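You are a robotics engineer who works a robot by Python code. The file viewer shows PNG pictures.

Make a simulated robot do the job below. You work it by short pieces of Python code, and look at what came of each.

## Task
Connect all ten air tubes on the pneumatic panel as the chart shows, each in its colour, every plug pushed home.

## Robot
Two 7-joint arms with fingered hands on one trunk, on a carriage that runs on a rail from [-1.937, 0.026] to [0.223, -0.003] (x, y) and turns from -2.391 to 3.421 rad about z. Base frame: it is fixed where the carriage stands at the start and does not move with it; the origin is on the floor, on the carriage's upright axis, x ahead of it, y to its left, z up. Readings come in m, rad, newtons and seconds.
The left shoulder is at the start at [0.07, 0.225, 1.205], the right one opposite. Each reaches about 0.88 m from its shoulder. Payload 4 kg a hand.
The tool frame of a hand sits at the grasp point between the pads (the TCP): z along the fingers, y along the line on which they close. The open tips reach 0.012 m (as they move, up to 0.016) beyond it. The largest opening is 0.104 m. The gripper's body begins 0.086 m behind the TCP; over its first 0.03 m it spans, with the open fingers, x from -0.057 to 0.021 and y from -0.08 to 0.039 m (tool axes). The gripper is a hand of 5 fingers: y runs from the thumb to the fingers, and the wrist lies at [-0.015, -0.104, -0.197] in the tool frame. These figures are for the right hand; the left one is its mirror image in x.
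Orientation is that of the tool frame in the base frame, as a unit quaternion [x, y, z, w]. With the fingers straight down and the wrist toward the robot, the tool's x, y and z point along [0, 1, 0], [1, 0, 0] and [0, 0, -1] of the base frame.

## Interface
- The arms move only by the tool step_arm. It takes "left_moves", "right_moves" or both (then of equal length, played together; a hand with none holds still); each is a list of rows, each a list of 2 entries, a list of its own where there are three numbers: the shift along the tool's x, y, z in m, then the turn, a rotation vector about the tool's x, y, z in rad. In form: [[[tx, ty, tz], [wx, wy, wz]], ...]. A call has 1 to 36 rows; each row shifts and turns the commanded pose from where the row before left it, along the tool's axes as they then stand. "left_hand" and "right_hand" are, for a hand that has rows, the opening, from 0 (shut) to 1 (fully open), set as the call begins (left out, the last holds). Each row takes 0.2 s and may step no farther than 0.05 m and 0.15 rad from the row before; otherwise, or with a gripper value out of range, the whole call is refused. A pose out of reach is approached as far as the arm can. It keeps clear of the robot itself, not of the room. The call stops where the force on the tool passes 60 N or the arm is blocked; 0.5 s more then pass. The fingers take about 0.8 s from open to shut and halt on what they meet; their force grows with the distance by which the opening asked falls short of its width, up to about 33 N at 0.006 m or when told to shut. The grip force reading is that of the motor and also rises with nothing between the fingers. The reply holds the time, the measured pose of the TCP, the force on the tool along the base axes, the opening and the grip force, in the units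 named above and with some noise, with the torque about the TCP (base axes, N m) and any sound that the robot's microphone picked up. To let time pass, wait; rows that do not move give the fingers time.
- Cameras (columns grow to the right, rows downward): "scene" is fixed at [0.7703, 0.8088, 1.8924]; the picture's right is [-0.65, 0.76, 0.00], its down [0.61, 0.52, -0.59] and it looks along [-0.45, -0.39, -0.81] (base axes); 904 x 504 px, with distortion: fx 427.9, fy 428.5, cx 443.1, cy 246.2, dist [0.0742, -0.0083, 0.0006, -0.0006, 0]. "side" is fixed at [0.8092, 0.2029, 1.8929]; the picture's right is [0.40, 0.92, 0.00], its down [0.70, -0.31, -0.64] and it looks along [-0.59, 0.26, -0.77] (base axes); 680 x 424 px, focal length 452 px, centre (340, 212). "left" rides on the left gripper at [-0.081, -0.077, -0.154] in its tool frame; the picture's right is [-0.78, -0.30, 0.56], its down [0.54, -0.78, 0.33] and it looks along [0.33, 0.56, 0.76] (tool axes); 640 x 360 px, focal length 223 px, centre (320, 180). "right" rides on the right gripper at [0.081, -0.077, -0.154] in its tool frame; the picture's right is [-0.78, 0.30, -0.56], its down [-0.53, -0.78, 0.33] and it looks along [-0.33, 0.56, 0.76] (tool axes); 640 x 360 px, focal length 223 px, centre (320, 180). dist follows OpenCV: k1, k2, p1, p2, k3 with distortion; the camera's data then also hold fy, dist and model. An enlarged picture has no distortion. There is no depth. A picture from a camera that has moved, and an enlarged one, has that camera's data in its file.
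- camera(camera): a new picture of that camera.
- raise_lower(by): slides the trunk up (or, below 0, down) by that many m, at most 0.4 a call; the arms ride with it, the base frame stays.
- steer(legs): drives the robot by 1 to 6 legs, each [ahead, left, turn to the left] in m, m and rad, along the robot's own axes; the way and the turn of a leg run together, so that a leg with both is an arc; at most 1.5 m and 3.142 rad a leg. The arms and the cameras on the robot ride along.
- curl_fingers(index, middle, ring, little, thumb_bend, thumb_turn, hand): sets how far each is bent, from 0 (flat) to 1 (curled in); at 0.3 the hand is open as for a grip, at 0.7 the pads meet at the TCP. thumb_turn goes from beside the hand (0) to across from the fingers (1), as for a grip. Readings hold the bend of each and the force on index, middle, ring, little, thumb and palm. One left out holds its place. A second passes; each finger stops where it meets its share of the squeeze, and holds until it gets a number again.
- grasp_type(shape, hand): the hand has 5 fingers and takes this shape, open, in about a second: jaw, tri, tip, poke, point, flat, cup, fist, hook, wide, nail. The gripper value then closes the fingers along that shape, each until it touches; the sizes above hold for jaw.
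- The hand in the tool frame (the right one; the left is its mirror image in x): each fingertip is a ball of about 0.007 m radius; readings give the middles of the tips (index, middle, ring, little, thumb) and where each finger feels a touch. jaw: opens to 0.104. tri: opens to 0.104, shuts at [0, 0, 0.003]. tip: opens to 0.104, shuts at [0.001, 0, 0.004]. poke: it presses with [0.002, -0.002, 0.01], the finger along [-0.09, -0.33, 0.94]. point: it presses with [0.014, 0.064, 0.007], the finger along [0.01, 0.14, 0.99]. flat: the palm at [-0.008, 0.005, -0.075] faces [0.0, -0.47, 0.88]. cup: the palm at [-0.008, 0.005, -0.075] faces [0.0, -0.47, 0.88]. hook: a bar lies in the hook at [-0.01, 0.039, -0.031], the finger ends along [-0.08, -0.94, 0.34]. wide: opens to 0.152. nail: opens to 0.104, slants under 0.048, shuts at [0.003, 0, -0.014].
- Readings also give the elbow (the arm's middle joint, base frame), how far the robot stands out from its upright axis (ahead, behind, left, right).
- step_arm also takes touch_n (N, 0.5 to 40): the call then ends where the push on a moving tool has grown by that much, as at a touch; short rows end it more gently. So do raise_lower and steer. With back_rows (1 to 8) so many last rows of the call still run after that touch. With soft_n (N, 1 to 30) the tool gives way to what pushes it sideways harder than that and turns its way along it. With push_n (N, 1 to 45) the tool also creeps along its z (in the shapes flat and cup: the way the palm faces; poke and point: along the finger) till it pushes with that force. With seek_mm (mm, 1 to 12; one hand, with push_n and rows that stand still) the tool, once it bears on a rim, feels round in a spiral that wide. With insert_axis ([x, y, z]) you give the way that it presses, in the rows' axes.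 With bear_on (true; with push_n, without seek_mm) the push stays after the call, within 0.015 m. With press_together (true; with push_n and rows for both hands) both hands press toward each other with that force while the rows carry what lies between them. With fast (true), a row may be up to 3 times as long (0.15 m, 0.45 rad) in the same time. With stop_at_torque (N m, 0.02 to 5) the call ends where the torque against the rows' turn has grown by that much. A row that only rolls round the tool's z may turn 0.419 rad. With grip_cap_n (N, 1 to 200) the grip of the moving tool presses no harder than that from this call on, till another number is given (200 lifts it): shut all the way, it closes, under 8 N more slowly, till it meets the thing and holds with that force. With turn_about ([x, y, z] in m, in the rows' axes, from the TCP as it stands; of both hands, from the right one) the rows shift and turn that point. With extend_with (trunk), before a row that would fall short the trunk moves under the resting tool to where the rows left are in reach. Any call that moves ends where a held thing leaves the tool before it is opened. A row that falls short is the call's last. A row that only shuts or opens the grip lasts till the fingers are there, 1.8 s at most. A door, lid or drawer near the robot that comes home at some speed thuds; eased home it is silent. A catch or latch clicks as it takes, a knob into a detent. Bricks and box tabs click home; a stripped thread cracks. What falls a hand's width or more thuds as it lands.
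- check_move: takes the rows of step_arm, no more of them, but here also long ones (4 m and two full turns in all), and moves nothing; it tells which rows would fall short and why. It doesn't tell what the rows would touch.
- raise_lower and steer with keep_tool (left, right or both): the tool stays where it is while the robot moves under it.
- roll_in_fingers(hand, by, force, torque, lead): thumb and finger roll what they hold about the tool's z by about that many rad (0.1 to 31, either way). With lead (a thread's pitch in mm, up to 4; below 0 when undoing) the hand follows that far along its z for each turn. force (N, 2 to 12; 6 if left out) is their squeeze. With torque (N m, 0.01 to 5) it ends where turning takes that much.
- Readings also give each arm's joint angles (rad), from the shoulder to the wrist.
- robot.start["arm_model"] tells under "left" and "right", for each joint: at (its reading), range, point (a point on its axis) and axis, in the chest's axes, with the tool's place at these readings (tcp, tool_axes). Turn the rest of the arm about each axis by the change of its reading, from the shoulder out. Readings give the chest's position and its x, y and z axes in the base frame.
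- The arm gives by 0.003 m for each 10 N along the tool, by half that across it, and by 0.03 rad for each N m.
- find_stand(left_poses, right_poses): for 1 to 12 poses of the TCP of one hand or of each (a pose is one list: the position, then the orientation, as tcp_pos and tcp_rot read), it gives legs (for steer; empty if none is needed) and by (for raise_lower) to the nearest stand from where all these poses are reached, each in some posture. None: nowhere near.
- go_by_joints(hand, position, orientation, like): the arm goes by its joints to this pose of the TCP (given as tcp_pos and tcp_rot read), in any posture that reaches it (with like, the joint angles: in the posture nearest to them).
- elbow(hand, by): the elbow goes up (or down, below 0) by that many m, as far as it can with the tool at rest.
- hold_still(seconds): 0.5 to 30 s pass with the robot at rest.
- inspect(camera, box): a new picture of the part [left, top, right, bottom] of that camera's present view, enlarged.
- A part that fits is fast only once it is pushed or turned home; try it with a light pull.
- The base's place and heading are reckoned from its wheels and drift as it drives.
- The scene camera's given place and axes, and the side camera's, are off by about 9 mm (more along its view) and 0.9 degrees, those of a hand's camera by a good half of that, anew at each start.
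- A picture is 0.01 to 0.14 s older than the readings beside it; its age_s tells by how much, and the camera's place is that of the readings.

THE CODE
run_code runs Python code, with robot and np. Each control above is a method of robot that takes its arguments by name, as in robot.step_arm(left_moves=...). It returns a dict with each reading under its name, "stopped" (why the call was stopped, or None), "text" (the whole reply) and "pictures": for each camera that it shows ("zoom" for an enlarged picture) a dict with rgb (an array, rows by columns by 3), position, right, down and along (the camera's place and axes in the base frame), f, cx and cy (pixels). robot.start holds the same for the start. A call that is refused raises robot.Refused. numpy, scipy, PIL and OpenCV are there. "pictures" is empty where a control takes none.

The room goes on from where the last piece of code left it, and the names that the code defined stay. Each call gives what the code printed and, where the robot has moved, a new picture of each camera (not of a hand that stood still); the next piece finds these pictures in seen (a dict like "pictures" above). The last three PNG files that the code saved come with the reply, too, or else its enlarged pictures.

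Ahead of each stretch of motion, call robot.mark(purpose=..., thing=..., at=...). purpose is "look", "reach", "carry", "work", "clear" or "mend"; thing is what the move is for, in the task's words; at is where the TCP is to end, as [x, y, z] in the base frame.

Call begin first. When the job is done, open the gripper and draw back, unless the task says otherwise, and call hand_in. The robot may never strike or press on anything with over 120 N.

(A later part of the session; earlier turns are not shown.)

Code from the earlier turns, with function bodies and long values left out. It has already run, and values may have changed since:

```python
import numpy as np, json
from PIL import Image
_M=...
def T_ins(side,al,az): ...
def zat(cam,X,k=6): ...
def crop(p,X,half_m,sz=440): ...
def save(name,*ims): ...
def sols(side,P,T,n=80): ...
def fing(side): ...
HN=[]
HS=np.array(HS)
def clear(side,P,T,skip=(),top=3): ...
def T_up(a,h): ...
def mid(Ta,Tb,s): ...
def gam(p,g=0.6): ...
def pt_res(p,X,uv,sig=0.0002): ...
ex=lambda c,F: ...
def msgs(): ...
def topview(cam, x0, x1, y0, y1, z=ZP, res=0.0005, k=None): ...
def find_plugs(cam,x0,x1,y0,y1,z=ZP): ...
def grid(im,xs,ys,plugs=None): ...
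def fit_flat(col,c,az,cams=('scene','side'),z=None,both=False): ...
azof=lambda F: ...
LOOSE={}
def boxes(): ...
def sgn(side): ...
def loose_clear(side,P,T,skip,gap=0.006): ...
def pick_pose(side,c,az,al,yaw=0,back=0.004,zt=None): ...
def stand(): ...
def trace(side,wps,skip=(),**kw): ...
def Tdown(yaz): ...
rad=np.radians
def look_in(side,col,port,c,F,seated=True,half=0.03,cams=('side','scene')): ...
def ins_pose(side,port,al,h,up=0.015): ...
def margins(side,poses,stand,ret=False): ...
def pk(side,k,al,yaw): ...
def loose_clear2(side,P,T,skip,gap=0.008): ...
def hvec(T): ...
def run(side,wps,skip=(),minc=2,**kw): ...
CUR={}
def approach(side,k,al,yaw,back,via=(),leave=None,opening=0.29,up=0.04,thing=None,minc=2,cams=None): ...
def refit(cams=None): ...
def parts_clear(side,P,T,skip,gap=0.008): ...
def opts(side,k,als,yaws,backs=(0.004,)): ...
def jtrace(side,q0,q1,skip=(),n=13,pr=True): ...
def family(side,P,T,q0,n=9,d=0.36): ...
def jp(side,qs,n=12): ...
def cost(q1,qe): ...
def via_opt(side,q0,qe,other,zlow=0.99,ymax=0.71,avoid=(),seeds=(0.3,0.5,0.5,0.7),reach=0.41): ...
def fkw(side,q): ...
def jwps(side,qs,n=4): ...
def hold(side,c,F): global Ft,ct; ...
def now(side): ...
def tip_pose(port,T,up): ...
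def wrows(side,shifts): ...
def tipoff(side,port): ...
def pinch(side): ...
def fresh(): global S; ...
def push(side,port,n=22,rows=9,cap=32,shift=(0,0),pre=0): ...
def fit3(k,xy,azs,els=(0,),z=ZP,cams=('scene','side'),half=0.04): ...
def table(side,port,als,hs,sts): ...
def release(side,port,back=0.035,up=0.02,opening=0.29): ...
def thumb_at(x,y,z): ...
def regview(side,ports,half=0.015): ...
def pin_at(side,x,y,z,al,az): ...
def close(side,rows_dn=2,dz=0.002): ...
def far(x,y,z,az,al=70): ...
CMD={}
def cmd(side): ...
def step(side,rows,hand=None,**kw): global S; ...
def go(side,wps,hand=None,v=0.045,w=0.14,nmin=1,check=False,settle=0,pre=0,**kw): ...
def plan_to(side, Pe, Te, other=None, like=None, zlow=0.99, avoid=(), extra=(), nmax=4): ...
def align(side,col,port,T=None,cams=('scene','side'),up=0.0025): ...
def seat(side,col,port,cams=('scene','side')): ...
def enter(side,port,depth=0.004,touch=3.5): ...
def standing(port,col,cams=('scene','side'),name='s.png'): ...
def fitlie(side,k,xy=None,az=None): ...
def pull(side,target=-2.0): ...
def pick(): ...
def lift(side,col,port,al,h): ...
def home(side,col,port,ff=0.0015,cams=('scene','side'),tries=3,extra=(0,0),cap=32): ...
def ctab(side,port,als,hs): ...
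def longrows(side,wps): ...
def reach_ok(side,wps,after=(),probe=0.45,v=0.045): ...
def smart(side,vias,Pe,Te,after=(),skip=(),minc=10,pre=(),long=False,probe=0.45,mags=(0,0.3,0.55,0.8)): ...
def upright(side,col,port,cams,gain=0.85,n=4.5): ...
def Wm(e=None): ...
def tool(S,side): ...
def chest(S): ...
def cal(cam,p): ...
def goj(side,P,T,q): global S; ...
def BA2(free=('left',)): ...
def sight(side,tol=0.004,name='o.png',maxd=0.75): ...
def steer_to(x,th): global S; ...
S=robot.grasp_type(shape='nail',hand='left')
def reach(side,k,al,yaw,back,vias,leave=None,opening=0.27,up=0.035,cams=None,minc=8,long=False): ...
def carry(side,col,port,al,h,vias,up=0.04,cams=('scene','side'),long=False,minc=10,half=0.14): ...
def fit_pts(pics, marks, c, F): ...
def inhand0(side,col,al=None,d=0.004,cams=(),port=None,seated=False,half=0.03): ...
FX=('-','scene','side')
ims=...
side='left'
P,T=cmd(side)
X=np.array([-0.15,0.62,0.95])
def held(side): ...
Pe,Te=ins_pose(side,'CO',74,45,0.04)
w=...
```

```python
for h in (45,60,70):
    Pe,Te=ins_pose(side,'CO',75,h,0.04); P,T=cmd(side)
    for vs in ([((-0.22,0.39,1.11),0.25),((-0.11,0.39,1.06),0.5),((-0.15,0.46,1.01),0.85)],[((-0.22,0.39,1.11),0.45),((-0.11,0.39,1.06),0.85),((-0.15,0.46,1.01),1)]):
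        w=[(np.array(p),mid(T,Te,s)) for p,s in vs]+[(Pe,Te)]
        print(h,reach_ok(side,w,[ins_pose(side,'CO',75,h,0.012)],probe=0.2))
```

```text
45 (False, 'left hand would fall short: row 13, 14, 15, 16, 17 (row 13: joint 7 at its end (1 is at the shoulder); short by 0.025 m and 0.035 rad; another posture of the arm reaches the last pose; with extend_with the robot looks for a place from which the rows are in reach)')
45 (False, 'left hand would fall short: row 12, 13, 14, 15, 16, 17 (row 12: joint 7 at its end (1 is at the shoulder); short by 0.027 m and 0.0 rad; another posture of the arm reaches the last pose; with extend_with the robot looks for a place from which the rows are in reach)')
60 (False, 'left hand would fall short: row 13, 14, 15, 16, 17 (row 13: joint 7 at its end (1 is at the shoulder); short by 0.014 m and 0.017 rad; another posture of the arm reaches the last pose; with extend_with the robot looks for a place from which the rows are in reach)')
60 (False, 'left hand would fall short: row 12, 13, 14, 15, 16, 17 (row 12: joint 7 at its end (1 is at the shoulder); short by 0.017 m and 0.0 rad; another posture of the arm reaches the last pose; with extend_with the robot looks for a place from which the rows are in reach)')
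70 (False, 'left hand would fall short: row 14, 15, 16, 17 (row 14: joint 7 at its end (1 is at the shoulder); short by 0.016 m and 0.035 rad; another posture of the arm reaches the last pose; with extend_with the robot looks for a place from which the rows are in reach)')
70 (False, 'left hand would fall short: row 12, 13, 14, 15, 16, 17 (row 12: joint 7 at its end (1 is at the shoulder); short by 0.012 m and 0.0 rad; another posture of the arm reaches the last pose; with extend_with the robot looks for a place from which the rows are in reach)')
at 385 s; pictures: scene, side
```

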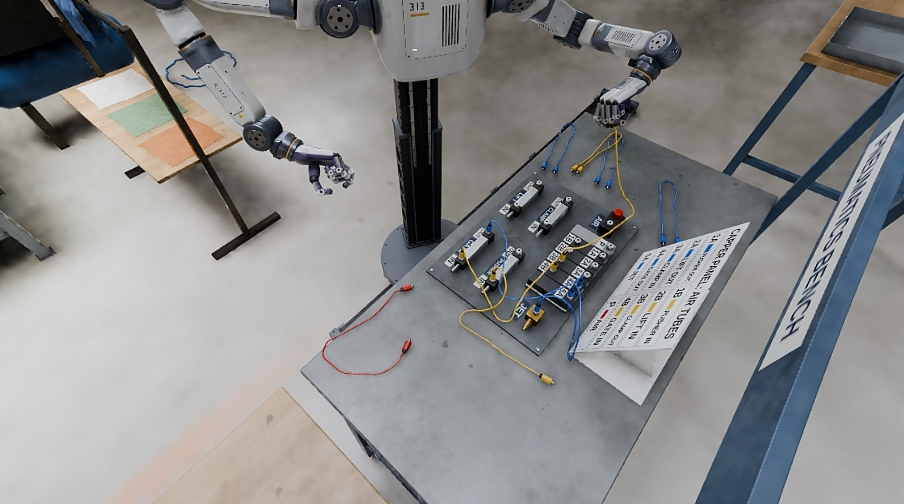

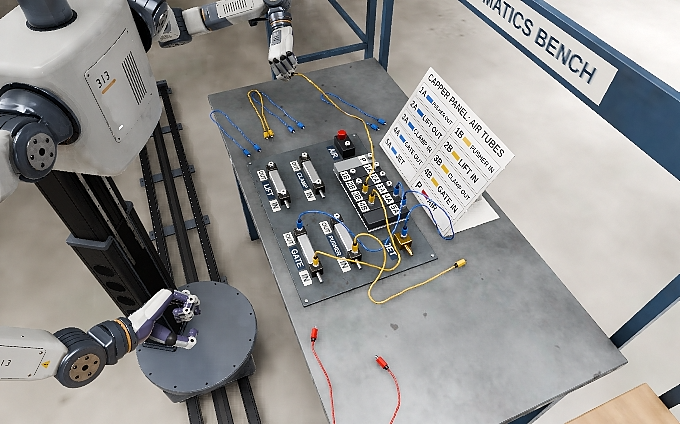

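```python
print(_M['left']['rg'].T)
for dz in (0,0.06,0.12,0.16):
  for h in (45,65):
    Pe,Te=ins_pose(side,'CO',75,h,0.04); P,T=cmd(side); u=np.array([0,0,dz])
    w=[(np.array(p)+u,mid(T,Te,s)) for p,s in [((-0.22,0.39,1.10),0.25),((-0.11,0.39,1.05),0.6),((-0.15,0.46,1.0),0.9)]]+[(Pe+u,Te)]
    a=ins_pose(side,'CO',75,h,0.012)
    print(dz,h,[reach_ok(side,w,[(a[0]+u,a[1])],probe=p)[1][:110] for p in (0,0.2)])
print(sols(side,*ins_pose(side,'CO',75,50,0.015)))
```

```text
[[-1.1519 -0.4014 -2.5656  0.0349 -2.8623 -2.0071 -3.002 ]
 [ 2.9671  2.5656  2.5656  2.5133  2.8623  2.0071  3.002 ]]
0 45 ['left hand would fall short: row 13, 14, 15 (row 13: joint 7 at its end (1 is at the shoulder); short by 0.036 ', 'left hand would fall short: row 13, 14, 15, 16, 17 (row 13: joint 7 at its end (1 is at the shoulder); short b']
0 65 ['left hand would fall short: row 13, 14, 15 (row 13: joint 7 at its end (1 is at the shoulder); short by 0.014 ', 'left hand would fall short: row 13, 14, 15, 16, 17 (row 13: joint 7 at its end (1 is at the shoulder); short b']
0.06 45 ['left hand would fall short: row 7 (row 7: joint 4 at its end (1 is at the shoulder); short by 0.048 m and 0.08', 'left hand would fall short: row 7, 15, 16, 17 (row 7: joint 4 at its end (1 is at the shoulder); short by 0.04']
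0.06 65 ['left hand would fall short: row 5, 6, 7, 8 (row 5: joint 4 at its end (1 is at the shoulder); short by 0.008 m', 'left hand would fall short: row 5, 6, 7, 8, 9, 16 (row 5: joint 4 at its end (1 is at the shoulder); short by ']
0.12 45 ['left hand would fall short: row 6, 7, 8, 9 (row 6: joint 4 at its end (1 is at the shoulder); short by 0.006 m', 'left hand would fall short: row 6, 7, 8, 9, 10, 11 (row 6: joint 4 at its end (1 is at the shoulder); short by']
0.12 65 ['left hand would fall short: row 6, 7, 8, 9, 10 (row 6: joint 4 at its end (1 is at the shoulder); short by 0.0', 'left hand would fall short: row 6, 7, 8, 9, 10, 11, 12 (row 6: joint 4 at its end (1 is at the shoulder); shor']
0.16 45 ['left hand would fall short: row 7, 8, 9, 10 (row 7: joint 4 at its end (1 is at the shoulder); short by 0.014 ', 'left hand would fall short: row 7, 8, 9, 10, 11, 12 (row 7: joint 4 at its end (1 is at the shoulder); short b']
0.16 65 ['left hand would fall short: row 6, 7, 8, 9, 10, 11 (row 6: joint 4 at its end (1 is at the shoulder); short by', 'left hand would fall short: row 6, 7, 8, 9, 10, 11, 12, 13, 14 (row 6: joint 4 at its end (1 is at the shoulde']
[(array([ 0.4757,  1.2205, -1.7416,  1.4503, -2.2926, -0.9924,  1.7902]), array([-0.4839,  0.4008,  1.2935])), (array([-0.4421,  0.444 ,  0.3005,  1.4507, -1.0369,  1.1   , -0.1862]), array([-0.4404,  0.1692,  1.1318])), (array([ 0.0766,  1.2067, -1.2014,  1.4509,  0.6105,  0.8938, -1.2159]), array([-0.5047,  0.3654,  1.2777])), (array([-0.4829,  0.6119,  0.1168,  1.4506,  2.368 , -0.9569,  2.8249]), array([-0.478 ,  0.1955,  1.1607])), (array([-0.384 ,  1.0151, -0.4539,  1.4508,  0.0458,  0.7982, -0.8452]), array([-0.5203,  0.291 ,  1.2353]))]
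at 385 s; pictures: scene, side
```

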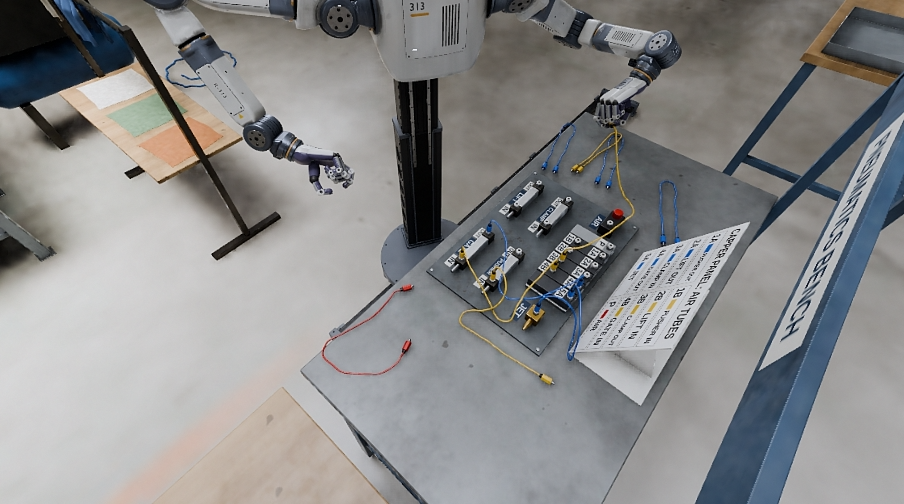

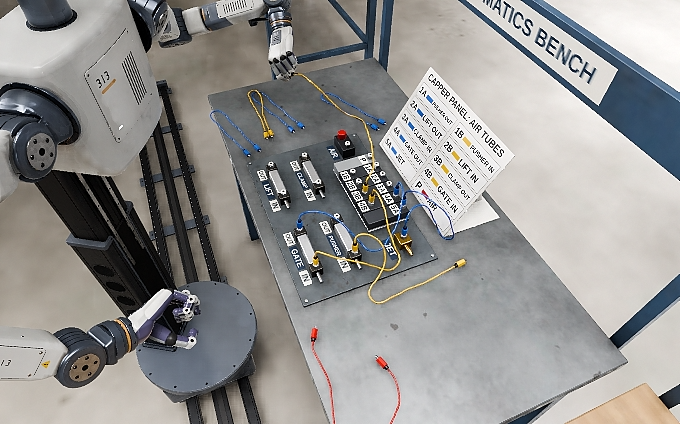

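```python
for dz in (0.09,0.12,0.15):
  for h in (20,35,50):
    Pe,Te=ins_pose(side,'CO',75,h,0.04); P,T=cmd(side); u=np.array([0,0,dz])
    w=[(np.array(p),mid(T,Te,s)) for p,s in [((-0.22,0.40,1.11),0.25),((-0.11,0.39,1.06),0.6),((-0.14,0.45,1.04),0.9)]]+[(Pe+u,Te)]
    a=ins_pose(side,'CO',75,h,0.005)
    print(dz,h,[reach_ok(side,w,[(a[0]+u,a[1])],probe=p)[1][:90] for p in (0,0.12,0.25)])
```

```text
0.09 20 ['left hand would fall short: row 14 (row 14: joint 6, 7 at its end (1 is at the shoulder); ', 'left hand would fall short: row 14, 15, 16 (row 14: joint 6, 7 at its end (1 is at the sho', 'left hand would fall short: row 14, 15, 16 (row 14: joint 6, 7 at its end (1 is at the sho']
0.09 35 ['every row is in reach', 'left hand would fall short: row 15 (row 15: joint 7 at its end (1 is at the shoulder); sho', 'left hand would fall short: row 15, 16 (row 15: joint 7 at its end (1 is at the shoulder);']
0.09 50 ['every row is in reach', 'every row is in reach', 'left hand would fall short: row 15 (row 15: joint 7 at its end (1 is at the shoulder); sho']
0.12 20 ['every row is in reach', 'left hand would fall short: row 15 (row 15: joint 6, 7 at its end (1 is at the shoulder); ', 'left hand would fall short: row 15, 16 (row 15: joint 6, 7 at its end (1 is at the shoulde']
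0.12 35 ['every row is in reach', 'every row is in reach', 'left hand would fall short: row 15 (row 15: joint 7 at its end (1 is at the shoulder); sho']
0.12 50 ['every row is in reach', 'every row is in reach', 'every row is in reach']
0.15 20 ['every row is in reach', 'every row is in reach', 'left hand would fall short: row 16 (row 16: joint 6, 7 at its end (1 is at the shoulder); ']
0.15 35 ['every row is in reach', 'every row is in reach', 'every row is in reach']
0.15 50 ['every row is in reach', 'every row is in reach', 'every row is in reach']
at 385 s; pictures: scene, side
```

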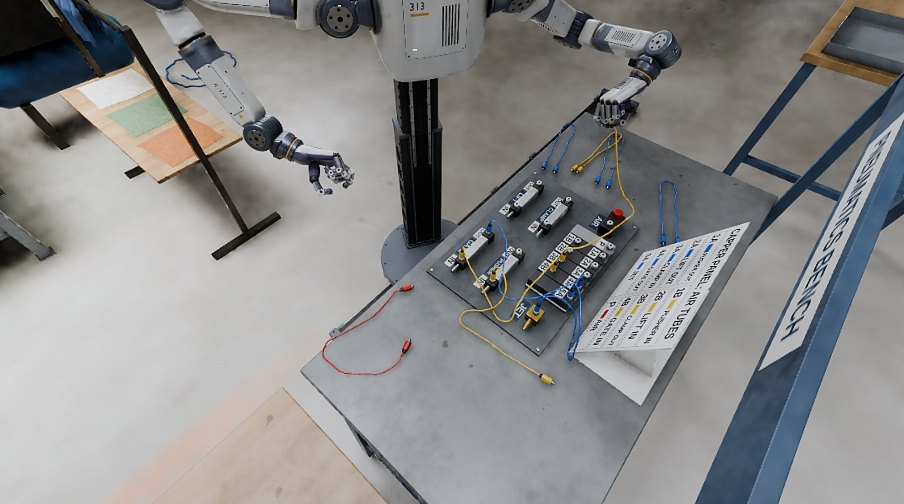

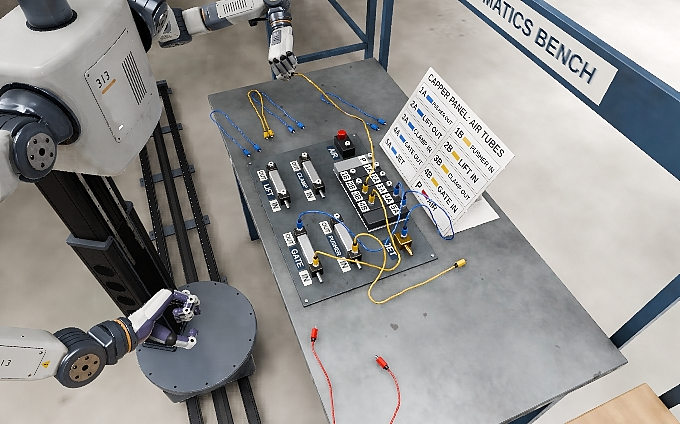

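```python
Pe,Te=ins_pose(side,'CO',75,50,0.04); P,T=cmd(side); u=np.array([0,0,0.12])
for e in ((-0.125,0.44,1.105),(-0.14,0.45,1.10),(-0.15,0.465,1.10)):
    w=[(np.array(p),mid(T,Te,s)) for p,s in [((-0.22,0.40,1.11),0.25),((-0.11,0.40,1.07),0.6),(e,0.9)]]
    r=reach_ok(side,w,[(Pe+u,Te)],probe=0.2); print(e,r[1][:100],clear(side,w[-1][0]-u,w[-1][1]))
    if r[0]: break
if r[0]:
    robot.mark(purpose='carry',thing='yellow air tube plug to port CLAMP OUT',at=Pe.round(3).tolist())
    go(side,w,hand=0); print(held(side),S['left_elbow'])
    if held(side) and not S['stopped']:
        S=robot.raise_lower(by=-0.12); CMD.clear(); print(S['stopped'],tool(S,side)[0],S['left_elbow'],stand())
        run(side,[(Pe,Te)],skip=('CO',),settle=1,v=0.03); fing(side)
        X=np.array([-0.1,0.52,0.93]); save('t.png',*[crop(zat(k,X,2.2),X,0.25,700) for k in('scene','side')])
        c,F=inhand0(side,'Y',cams=('scene','side'),port='CO')
```

```text
(-0.125, 0.44, 1.105) every row is in reach [(71, 'cam', 'plate'), (71, 'idx', 'LI'), (72, 'thumb', 'LO')]
go 11 rows; stopped None err mm [ 0.4  1.4 -0. ] deg [0. 0. 0.] F [-0.8, 0.0, -0.7] open 0.0033 q [-0.66  0.23  0.5   2.3   1.64 -1.09 -2.57] []
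True [-0.4266, 0.0715, 1.1468]
None [-0.1251  0.4413  0.9849] [-0.4246, 0.0684, 1.0242] (-0.0987, 1.006, 1.2968)
66:cam/plate 60:palm/LO 49:cam/table 37:cam/table 32:cam/table
go 6 rows; stopped None err mm [ 0. -2. -1.] deg [-0.4  0.1 -0.1] F [0.1, 0.4, 0.6] open 0.0038 q [-0.49  0.34  0.61  1.92  1.86 -1.23 -2.82] []
{'opening': 0.0038, 'finger_force': 24.4, 'finger forces': [22.3, 0.2, 0.0, 0.1, 22.3, 0.1], 'bend': [0.76, 1.0, 1.0, 1.0, 0.5, 1.0], 'touch': [[-0.0042, 0.0031, -0.014], None, None, None, [-0.0019, -0.0103, -0.0163]], 'wrist_force': [0.1, 0.4, 0.6], 'wrist_torque': [0.04, -0.01, 0.01]} tips [-0.0041, 0.0069, -0.0137] [-0.0023, -0.0108, -0.0168] stopped None
alpha 94 a_y -0.07 ahead 3.4 mm ct [-0.0066 -0.0035 -0.014 ] axis [-0.26 -0.21 -0.94] {'n': 101, 'good': 65}
   centre [-2.8 -0.7 35. ] tip [-8.6 -5.3 14.3] pinch [-1.8 -1.9 38.6]
at 392 s; pictures: scene, right, left, side, t.png, p.png
```

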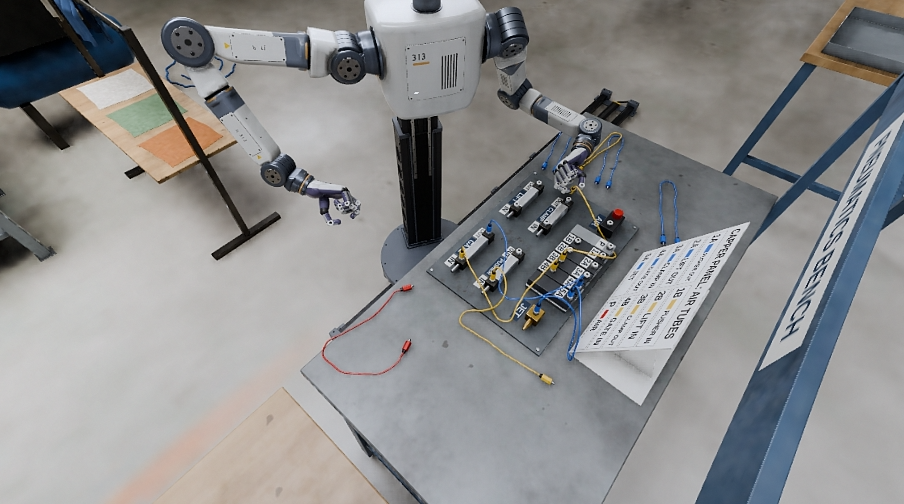

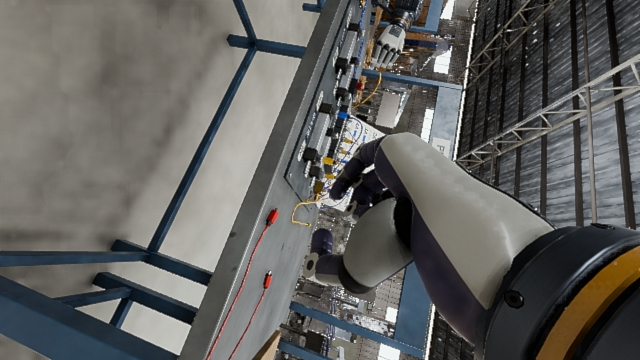

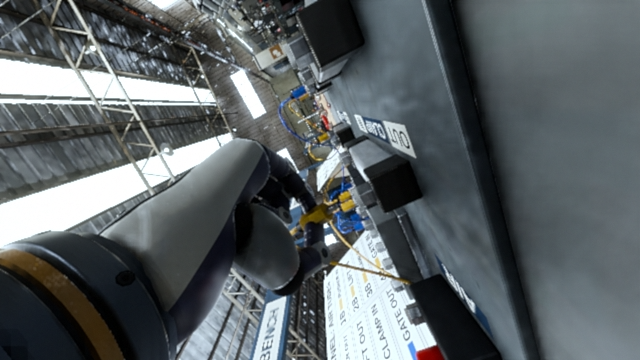

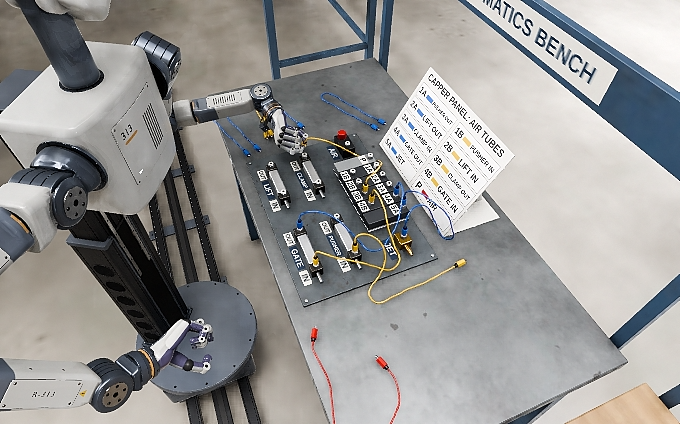

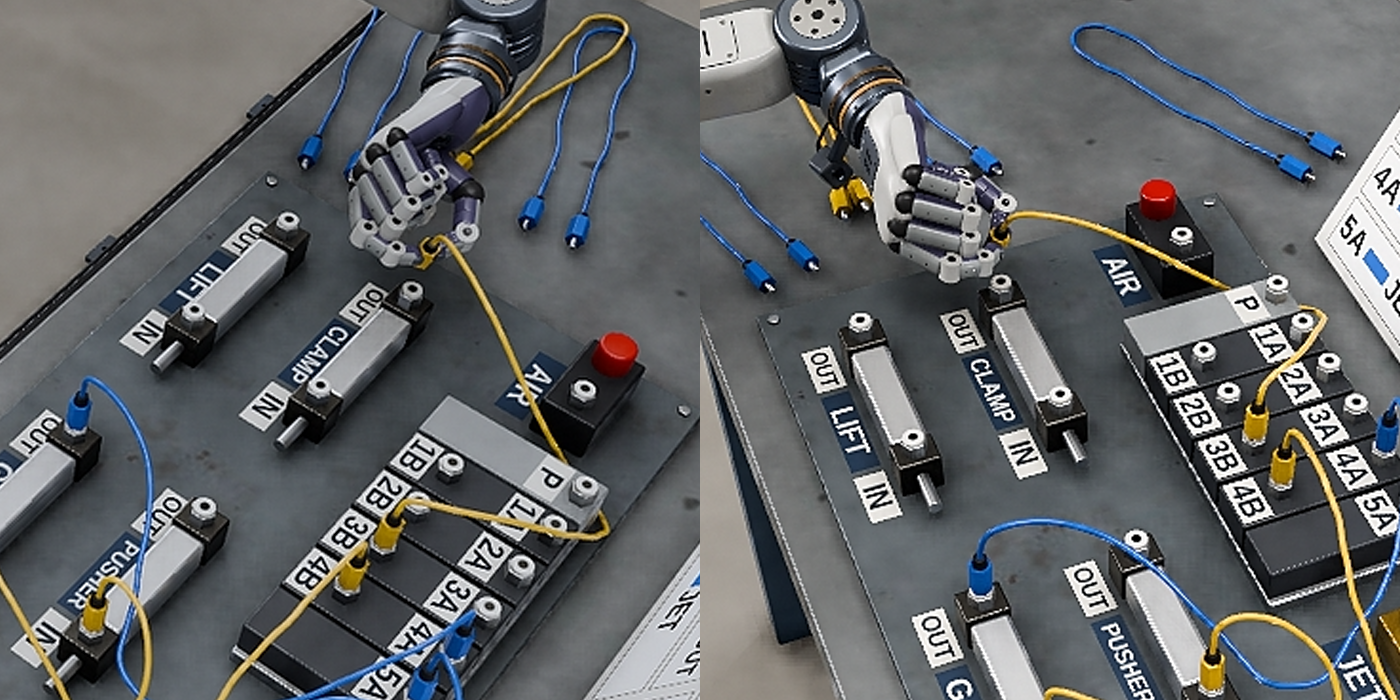

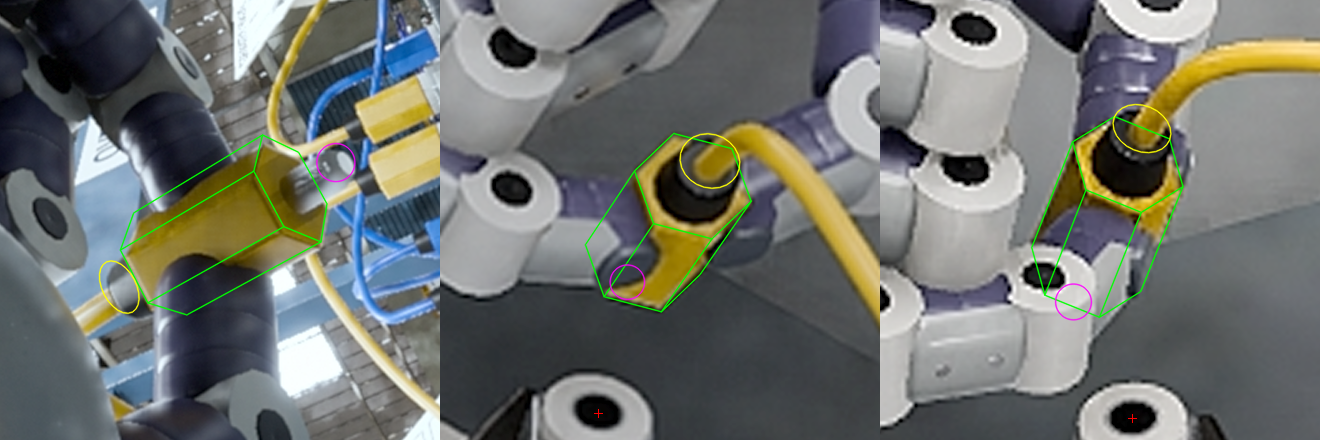

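```python
T=T_ins(side,rad(76),rad(50)); print(clear(side,*ins_pose(side,'CO',76,50,0.015),skip=('CO',)), reach_ok(side,[tip_pose('CO',T,0.0025)],[ins_pose(side,'CO',76,50,0.004)],probe=0.05))
c,F=align(side,'Y','CO',T,cams=('scene','side'))
c,F=inhand0(side,'Y',cams=FX,port='CO')
```

```text
[(4, 'cam', 'table'), (16, 'thumb', 'cylC'), (17, 'idx', 'cylC')] (True, 'every row is in reach')
go 5 rows; stopped None err mm [-0.5  0.5 -0.8] deg [ 0.1 -0.2 -0.1] F [0.0, -0.7, -0.6] open 0.0038 q [-0.46  0.32  0.58  1.87  1.85 -1.23 -2.88] []
alpha 94 a_y -0.08 ahead 2.9 mm ct [-0.0061 -0.0022 -0.0147] axis [-0.25 -0.18 -0.95] {'n': 107, 'good': 55}
   centre [ 5.6  3.5 23.1] tip [ 0.  -0.5  2.2] pinch [ 5.9  3.5 26.1]
alpha 94 a_y -0.07 ahead 3.6 mm ct [-0.0068 -0.0025 -0.0149] axis [-0.25 -0.19 -0.95] {'n': 74, 'good': 55}
   centre [ 5.2  3.4 22.5] tip [-0.3 -0.8  1.6] pinch [ 5.9  3.5 26.1]
at 393 s; pictures: scene, left, side, p.png
```

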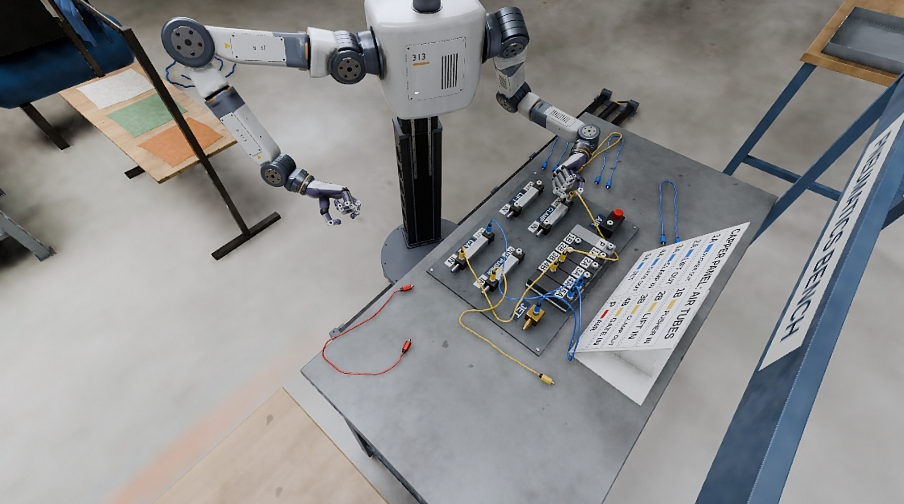

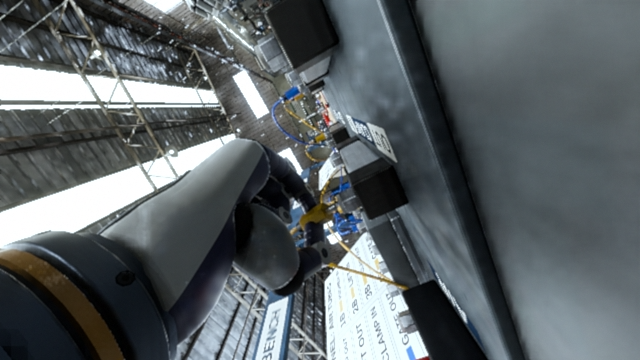

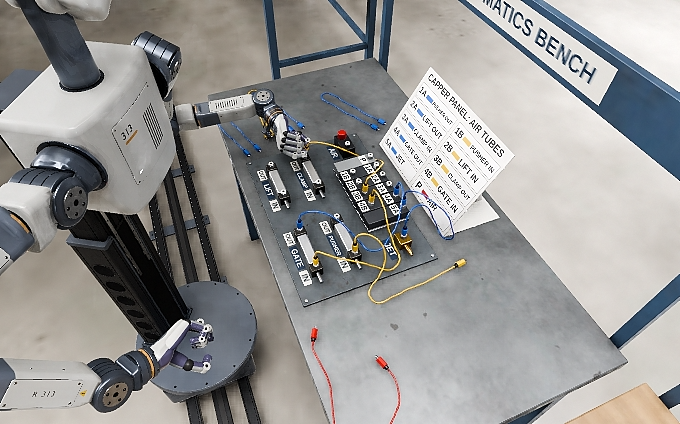

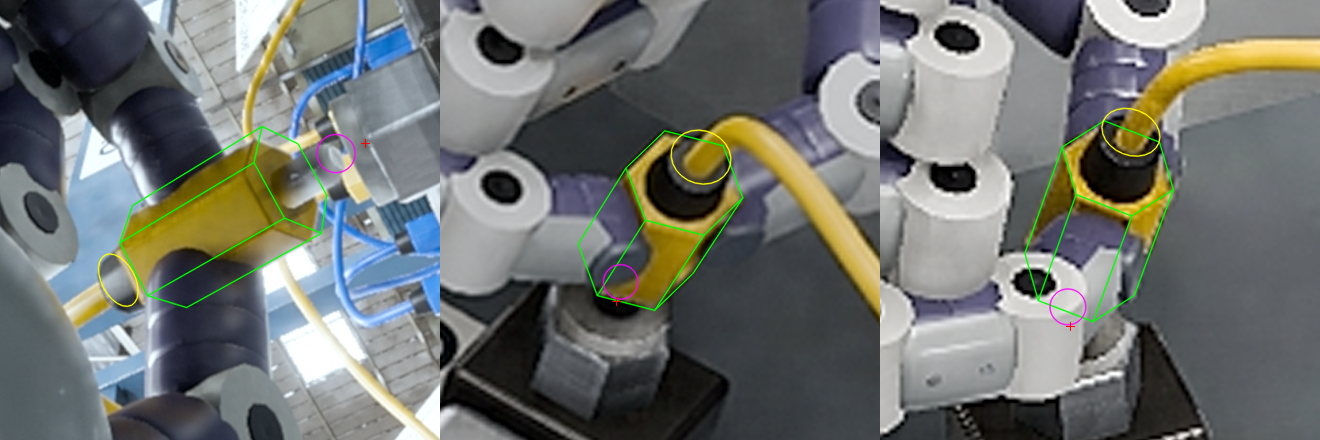

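```python
print([(n,h) for n,h in zip(HN,HS.round(3).tolist()) if n=='cam'])
for h in (42,46,50,54,58,62):
    print(h,[parts_clear(side,*ins_pose(side,'CO',al,h,0.015),['Y4a'],gap=0) for al in (74,76)])
P,T=tool(S,side); X=P+T@np.array([-0.081,-0.077,-0.154]); print(X)
save('t.png',*[gam(crop(zat(k,X,4),X,0.08,600),0.8) for k in('scene','side')],crop(zat('right',X,5),X,0.08,600))
```

```text
[('cam', [0.085, -0.084, -0.163, 0.021]), ('cam', [0.07, -0.084, -0.165, 0.007]), ('cam', [0.053, -0.084, -0.167, 0.007]), ('cam', [0.037, -0.085, -0.168, 0.007]), ('cam', [0.02, -0.085, -0.17, 0.007])]
42 [{'cam/Y3b': -4}, {'cam/Y3a': 3, 'cam/Y3b': -9}]
46 [{'cam/Y3a': -2, 'cam/Y3b': -4}, {'cam/Y3a': -6, 'cam/Y3b': -9}]
50 [{'cam/Y3a': -4, 'cam/Y3b': 3}, {'cam/Y3a': -9, 'cam/Y3b': -2}]
54 [{'cam/Y3a': 0}, {'cam/Y3a': -5}]
58 [{}, {'cam/Y3a': 4}]
62 [{'cam/B3b': 0}, {'cam/B3b': -4}]
[-0.3488  0.4527  0.8959]
at 393 s; pictures: t.png
```

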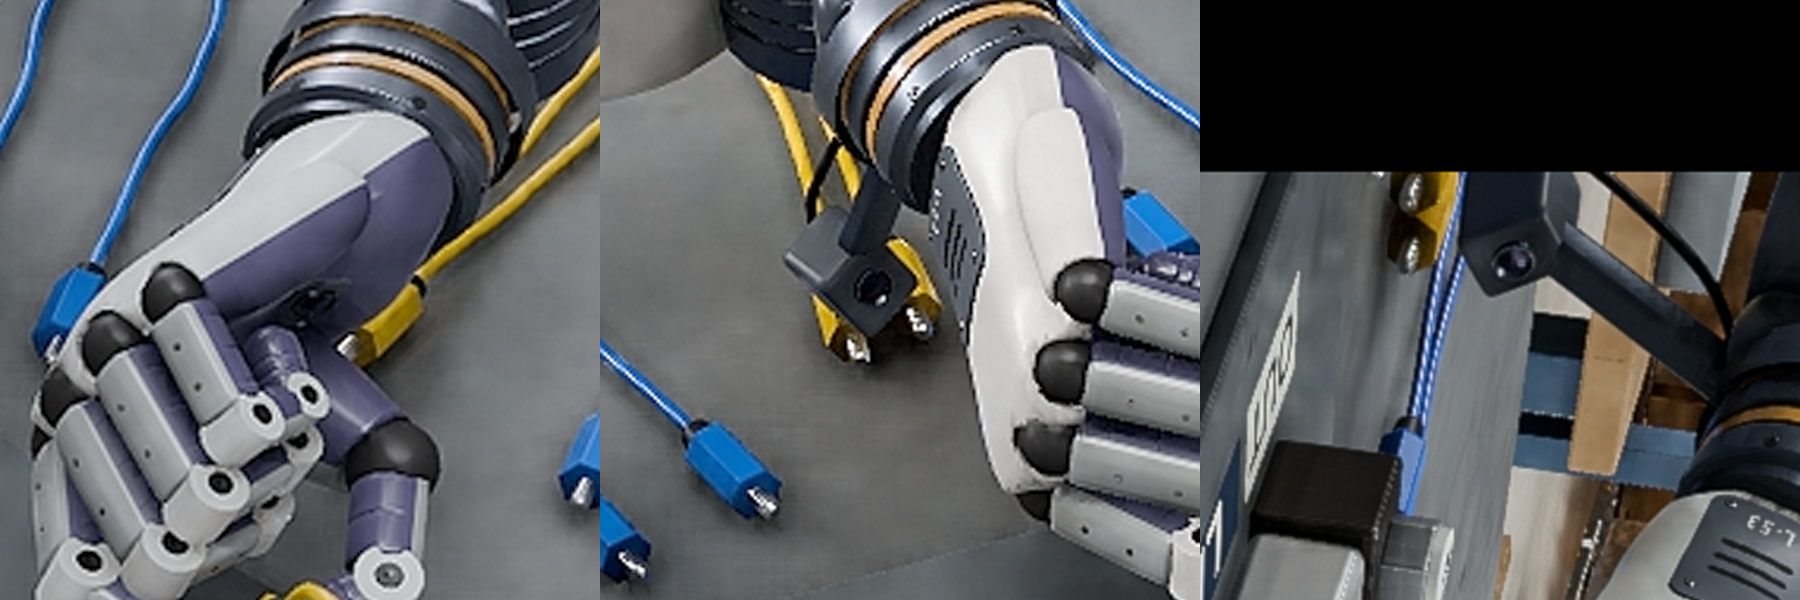

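```python
T=T_ins(side,rad(75.5),rad(58)); print(reach_ok(side,[tip_pose('CO',T,0.002)],[ins_pose(side,'CO',75.5,58,0.004)],probe=0.05))
c,F=align(side,'Y','CO',T,cams=('scene','side'),up=0.002)
robot.mark(purpose='work',thing='yellow plug into port CLAMP OUT',at=(tool(S,side)[0]-[0,0,0.012]).round(3).tolist())
enter(side,'CO'); c,F=inhand0(side,'Y',cams=('scene','side'),port='CO')
```

```text
(True, 'every row is in reach')
go 3 rows; stopped None err mm [-0.7 -1.   0.8] deg [ 0.2 -0.1  0.1] F [0.5, 0.3, 0.4] open 0.0038 q [-0.5   0.24  0.59  1.95  1.77 -1.1  -2.82] []
alpha 92 a_y -0.13 ahead 3.8 mm ct [-0.007  -0.0032 -0.0133] axis [-0.26 -0.17 -0.95] {'n': 107, 'good': 59}
   centre [ 4.5  5.9 23. ] tip [-1.3  2.1  2.1] pinch [ 5.   4.4 27.2]
enter touch tip [ 2.3  0.4 -2.7] F [0.0, 1.3, 0.4] [21.9, 0.0, 0.0, 0.0, 22.8, 0.1]
alpha 91 a_y -0.13 ahead 3.2 mm ct [-0.0062 -0.004  -0.0148] axis [-0.24 -0.15 -0.96] {'n': 127, 'good': 68}
   centre [ 6.8  3.4 19.3] tip [ 1.5  0.1 -1.8] pinch [ 8.9  3.5 22.2]
at 396 s; pictures: scene, left, side, p.png
```

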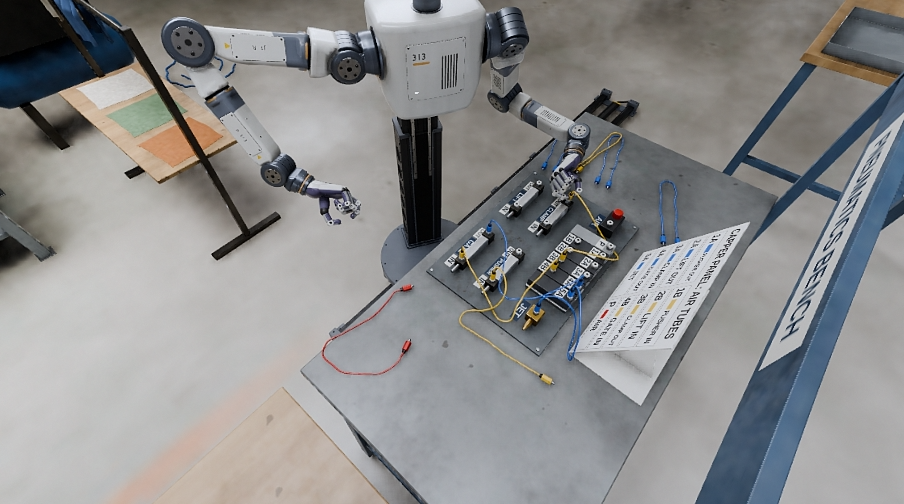

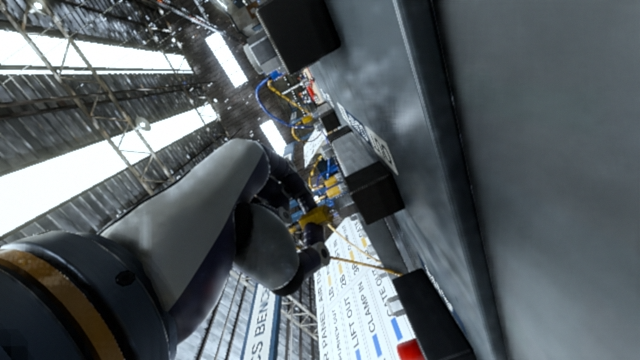

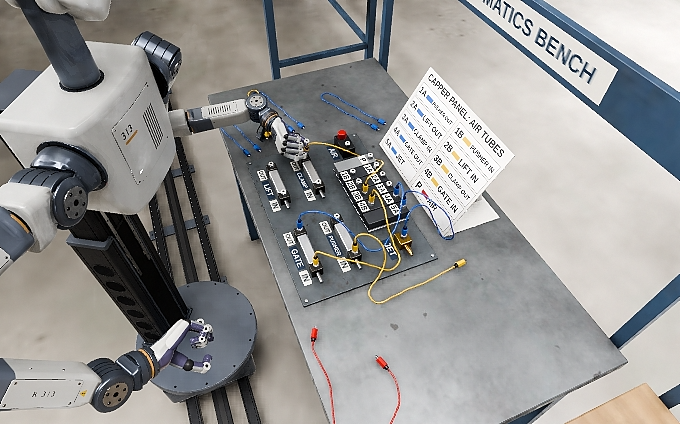

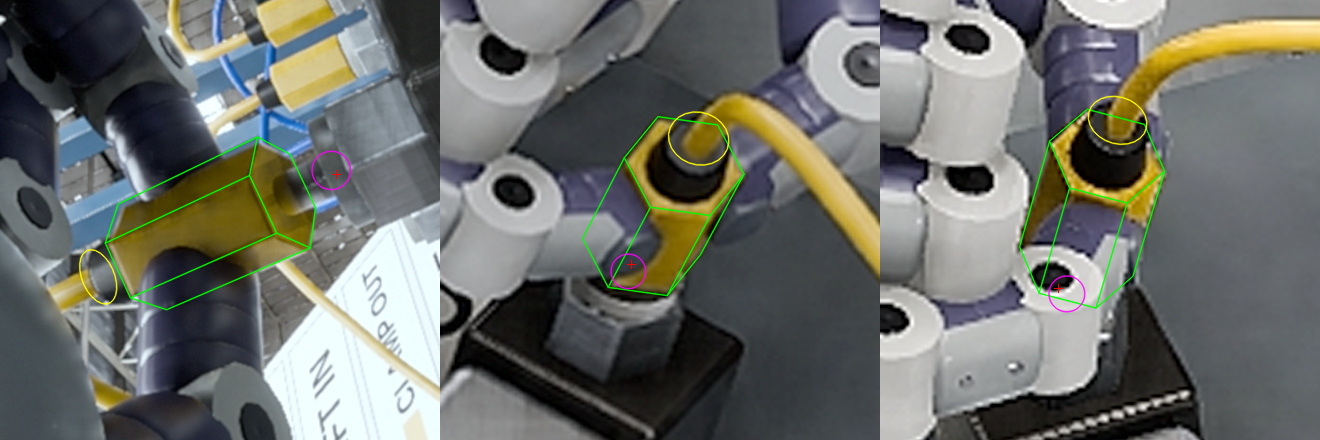

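```python
c,F=upright(side,'Y','CO',('scene','side'),gain=0.95); fing(side)
```

```text
upright [-7.2 -3.7  0. ] None [4.1, 2.8, 6.6]
alpha 80 a_y -0.09 ahead 2.4 mm ct [-0.0053 -0.0034 -0.0131] axis [-0.11 -0.02 -0.99] {'n': 114, 'good': 43}
   centre [ 2.7  1.9 19.8] tip [ 0.2  1.6 -2. ] pinch [ 3.3  0.7 22.2]
{'opening': 0.0033, 'finger_force': 24.2, 'finger forces': [21.9, 0.0, 0.0, 0.0, 20.5, 0.1], 'bend': [0.76, 1.0, 1.0, 1.0, 0.5, 1.0], 'touch': [[-0.0039, 0.0026, -0.0139], None, None, None, [-0.0028, -0.0101, -0.0149]], 'wrist_force': [4.1, 2.8, 6.6], 'wrist_torque': [-0.03, 0.0, 0.03]} tips [-0.0041, 0.0069, -0.0137] [-0.0022, -0.0115, -0.015] stopped None
at 398 s; pictures: scene, left, side, p.png
```

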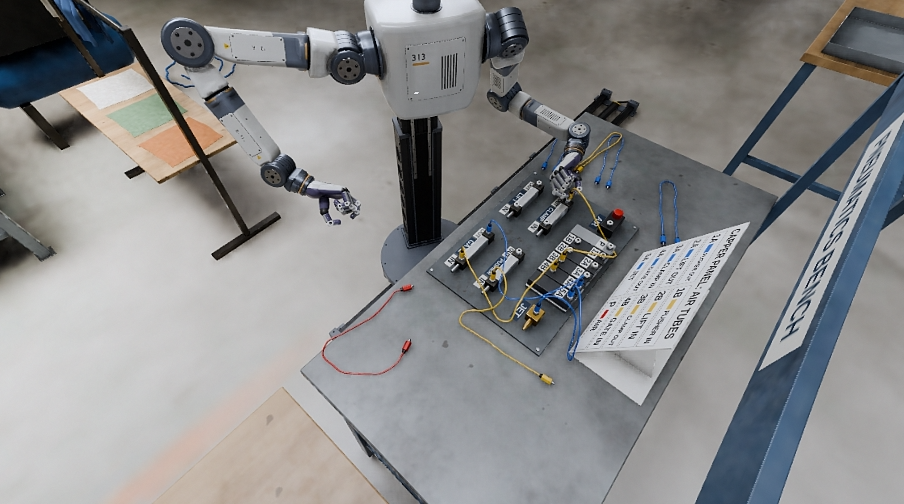

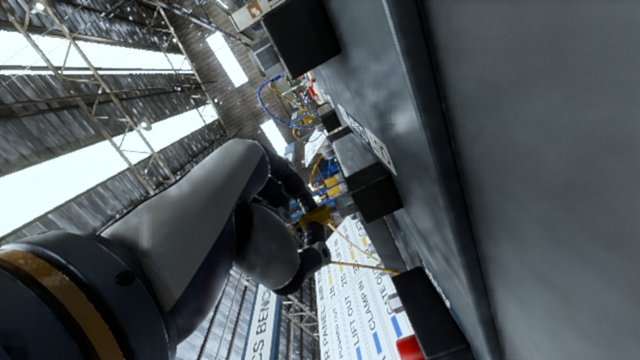

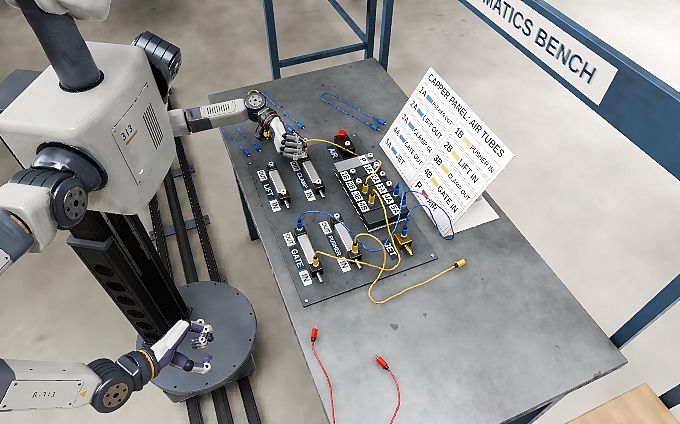

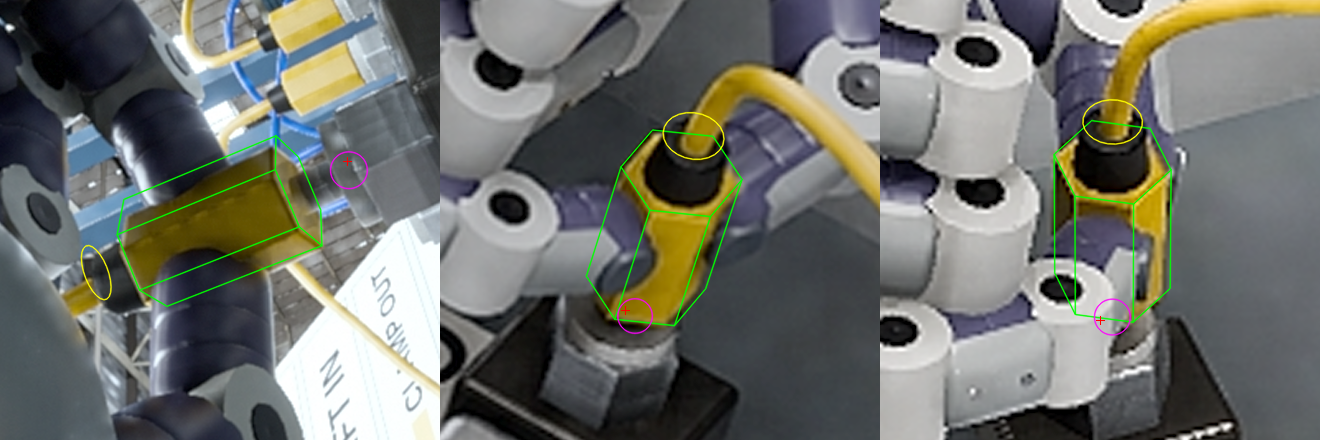

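```python
c,F=inhand0(side,'Y',cams=FX,port='CO')
c,F=upright(side,'Y','CO',FX,gain=0.8,n=8); fing(side)
```

```text
alpha 80 a_y -0.03 ahead 2.9 mm ct [-0.0059 -0.0029 -0.0131] axis [-0.06 -0.04 -1.  ] {'n': 95, 'good': 59}
   centre [ 3.1  1.5 19.3] tip [ 1.7  0.7 -2.7] pinch [ 3.3  0.7 22.2]
upright [-2.6 -1.3  0. ] None [5.9, 3.1, 6.0]
alpha 76 a_y -0.01 ahead 2.5 mm ct [-0.0058 -0.0025 -0.0118] axis [-0.01 -0.   -1.  ] {'n': 94, 'good': 58}
   centre [ 1.2  0.6 18.5] tip [ 0.9  0.6 -3.5] pinch [ 0.4 -1.  21. ]
{'opening': 0.0031, 'finger_force': 23.8, 'finger forces': [22.0, 0.0, 0.0, 0.0, 20.3, 0.0], 'bend': [0.76, 1.0, 1.0, 1.0, 0.5, 1.0], 'touch': [[-0.0037, 0.0028, -0.0141], None, None, None, [-0.0031, -0.0099, -0.0134]], 'wrist_force': [5.9, 3.1, 6.0], 'wrist_torque': [-0.03, -0.02, 0.03]} tips [-0.0041, 0.0069, -0.0137] [-0.0036, -0.0114, -0.0147] stopped None
at 399 s; pictures: scene, side, p.png
```

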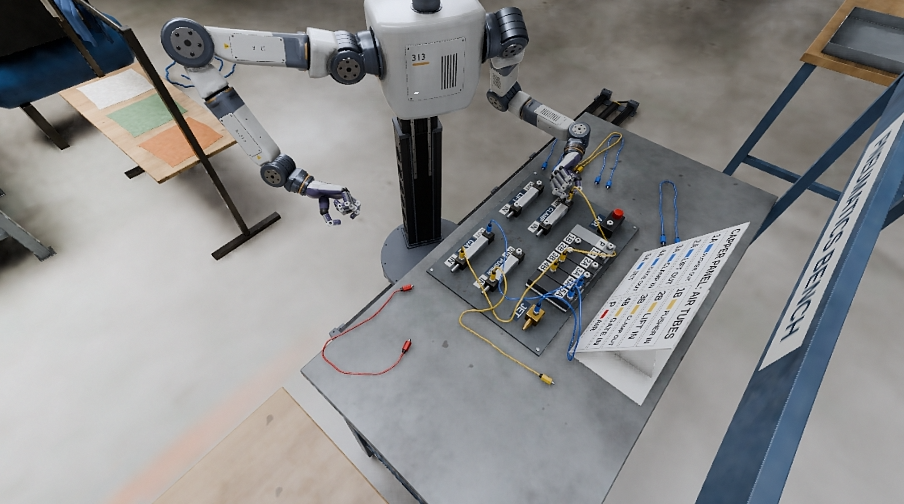

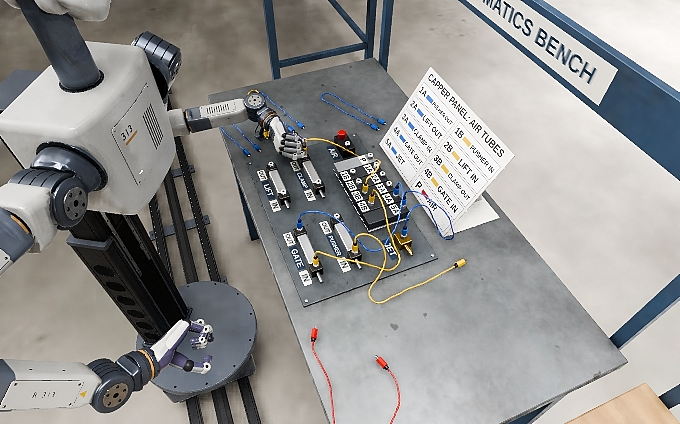

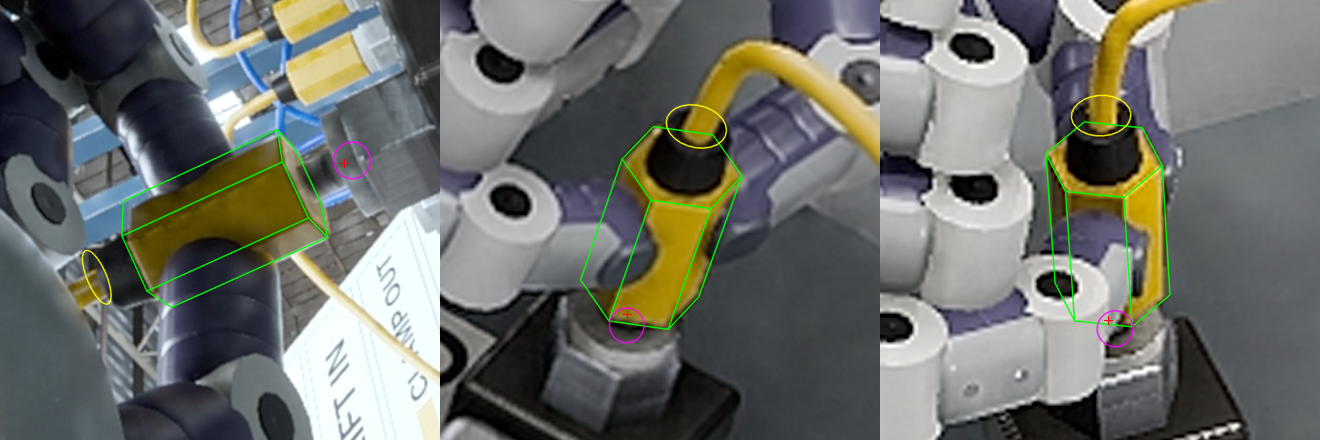

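```python
sn=home(side,'Y','CO',cams=FX,tries=2); fing(side); print(S['left_joint angles'])
```

```text
push None [3.8, 0.2, 18.9] [31.5, 0.0, 0.0, 0.1, 29.5, 0.0] 0.0027 pinch off [ 2.7 -1.  15. ] ['heard: snap']
alpha 77 a_y -0.07 ahead 2.2 mm ct [-0.0037 -0.0022 -0.0142] axis [-0.07  0.02 -1.  ] {'n': 86, 'good': 64}
   centre [ 1.5  0.2 12.9] tip [-0.1  0.6 -9. ] pinch [ 2.7 -1.  15. ]
{'opening': 0.0027, 'finger_force': 31.7, 'finger forces': [31.5, 0.0, 0.0, 0.1, 29.5, 0.0], 'bend': [0.75, 1.0, 1.0, 1.0, 0.5, 1.0], 'touch': [[-0.0036, 0.0044, -0.0143], None, None, None, [-0.0007, -0.0093, -0.0158]], 'wrist_force': [3.8, 0.2, 18.9], 'wrist_torque': [-0.22, -0.01, 0.05]} tips [-0.0039, 0.0078, -0.0148] [0.0003, -0.009, -0.0153] stopped None
[-0.503, 0.225, 0.597, 1.909, 1.796, -1.121, -2.883]
at 401 s; pictures: scene, left, side, p.png
```

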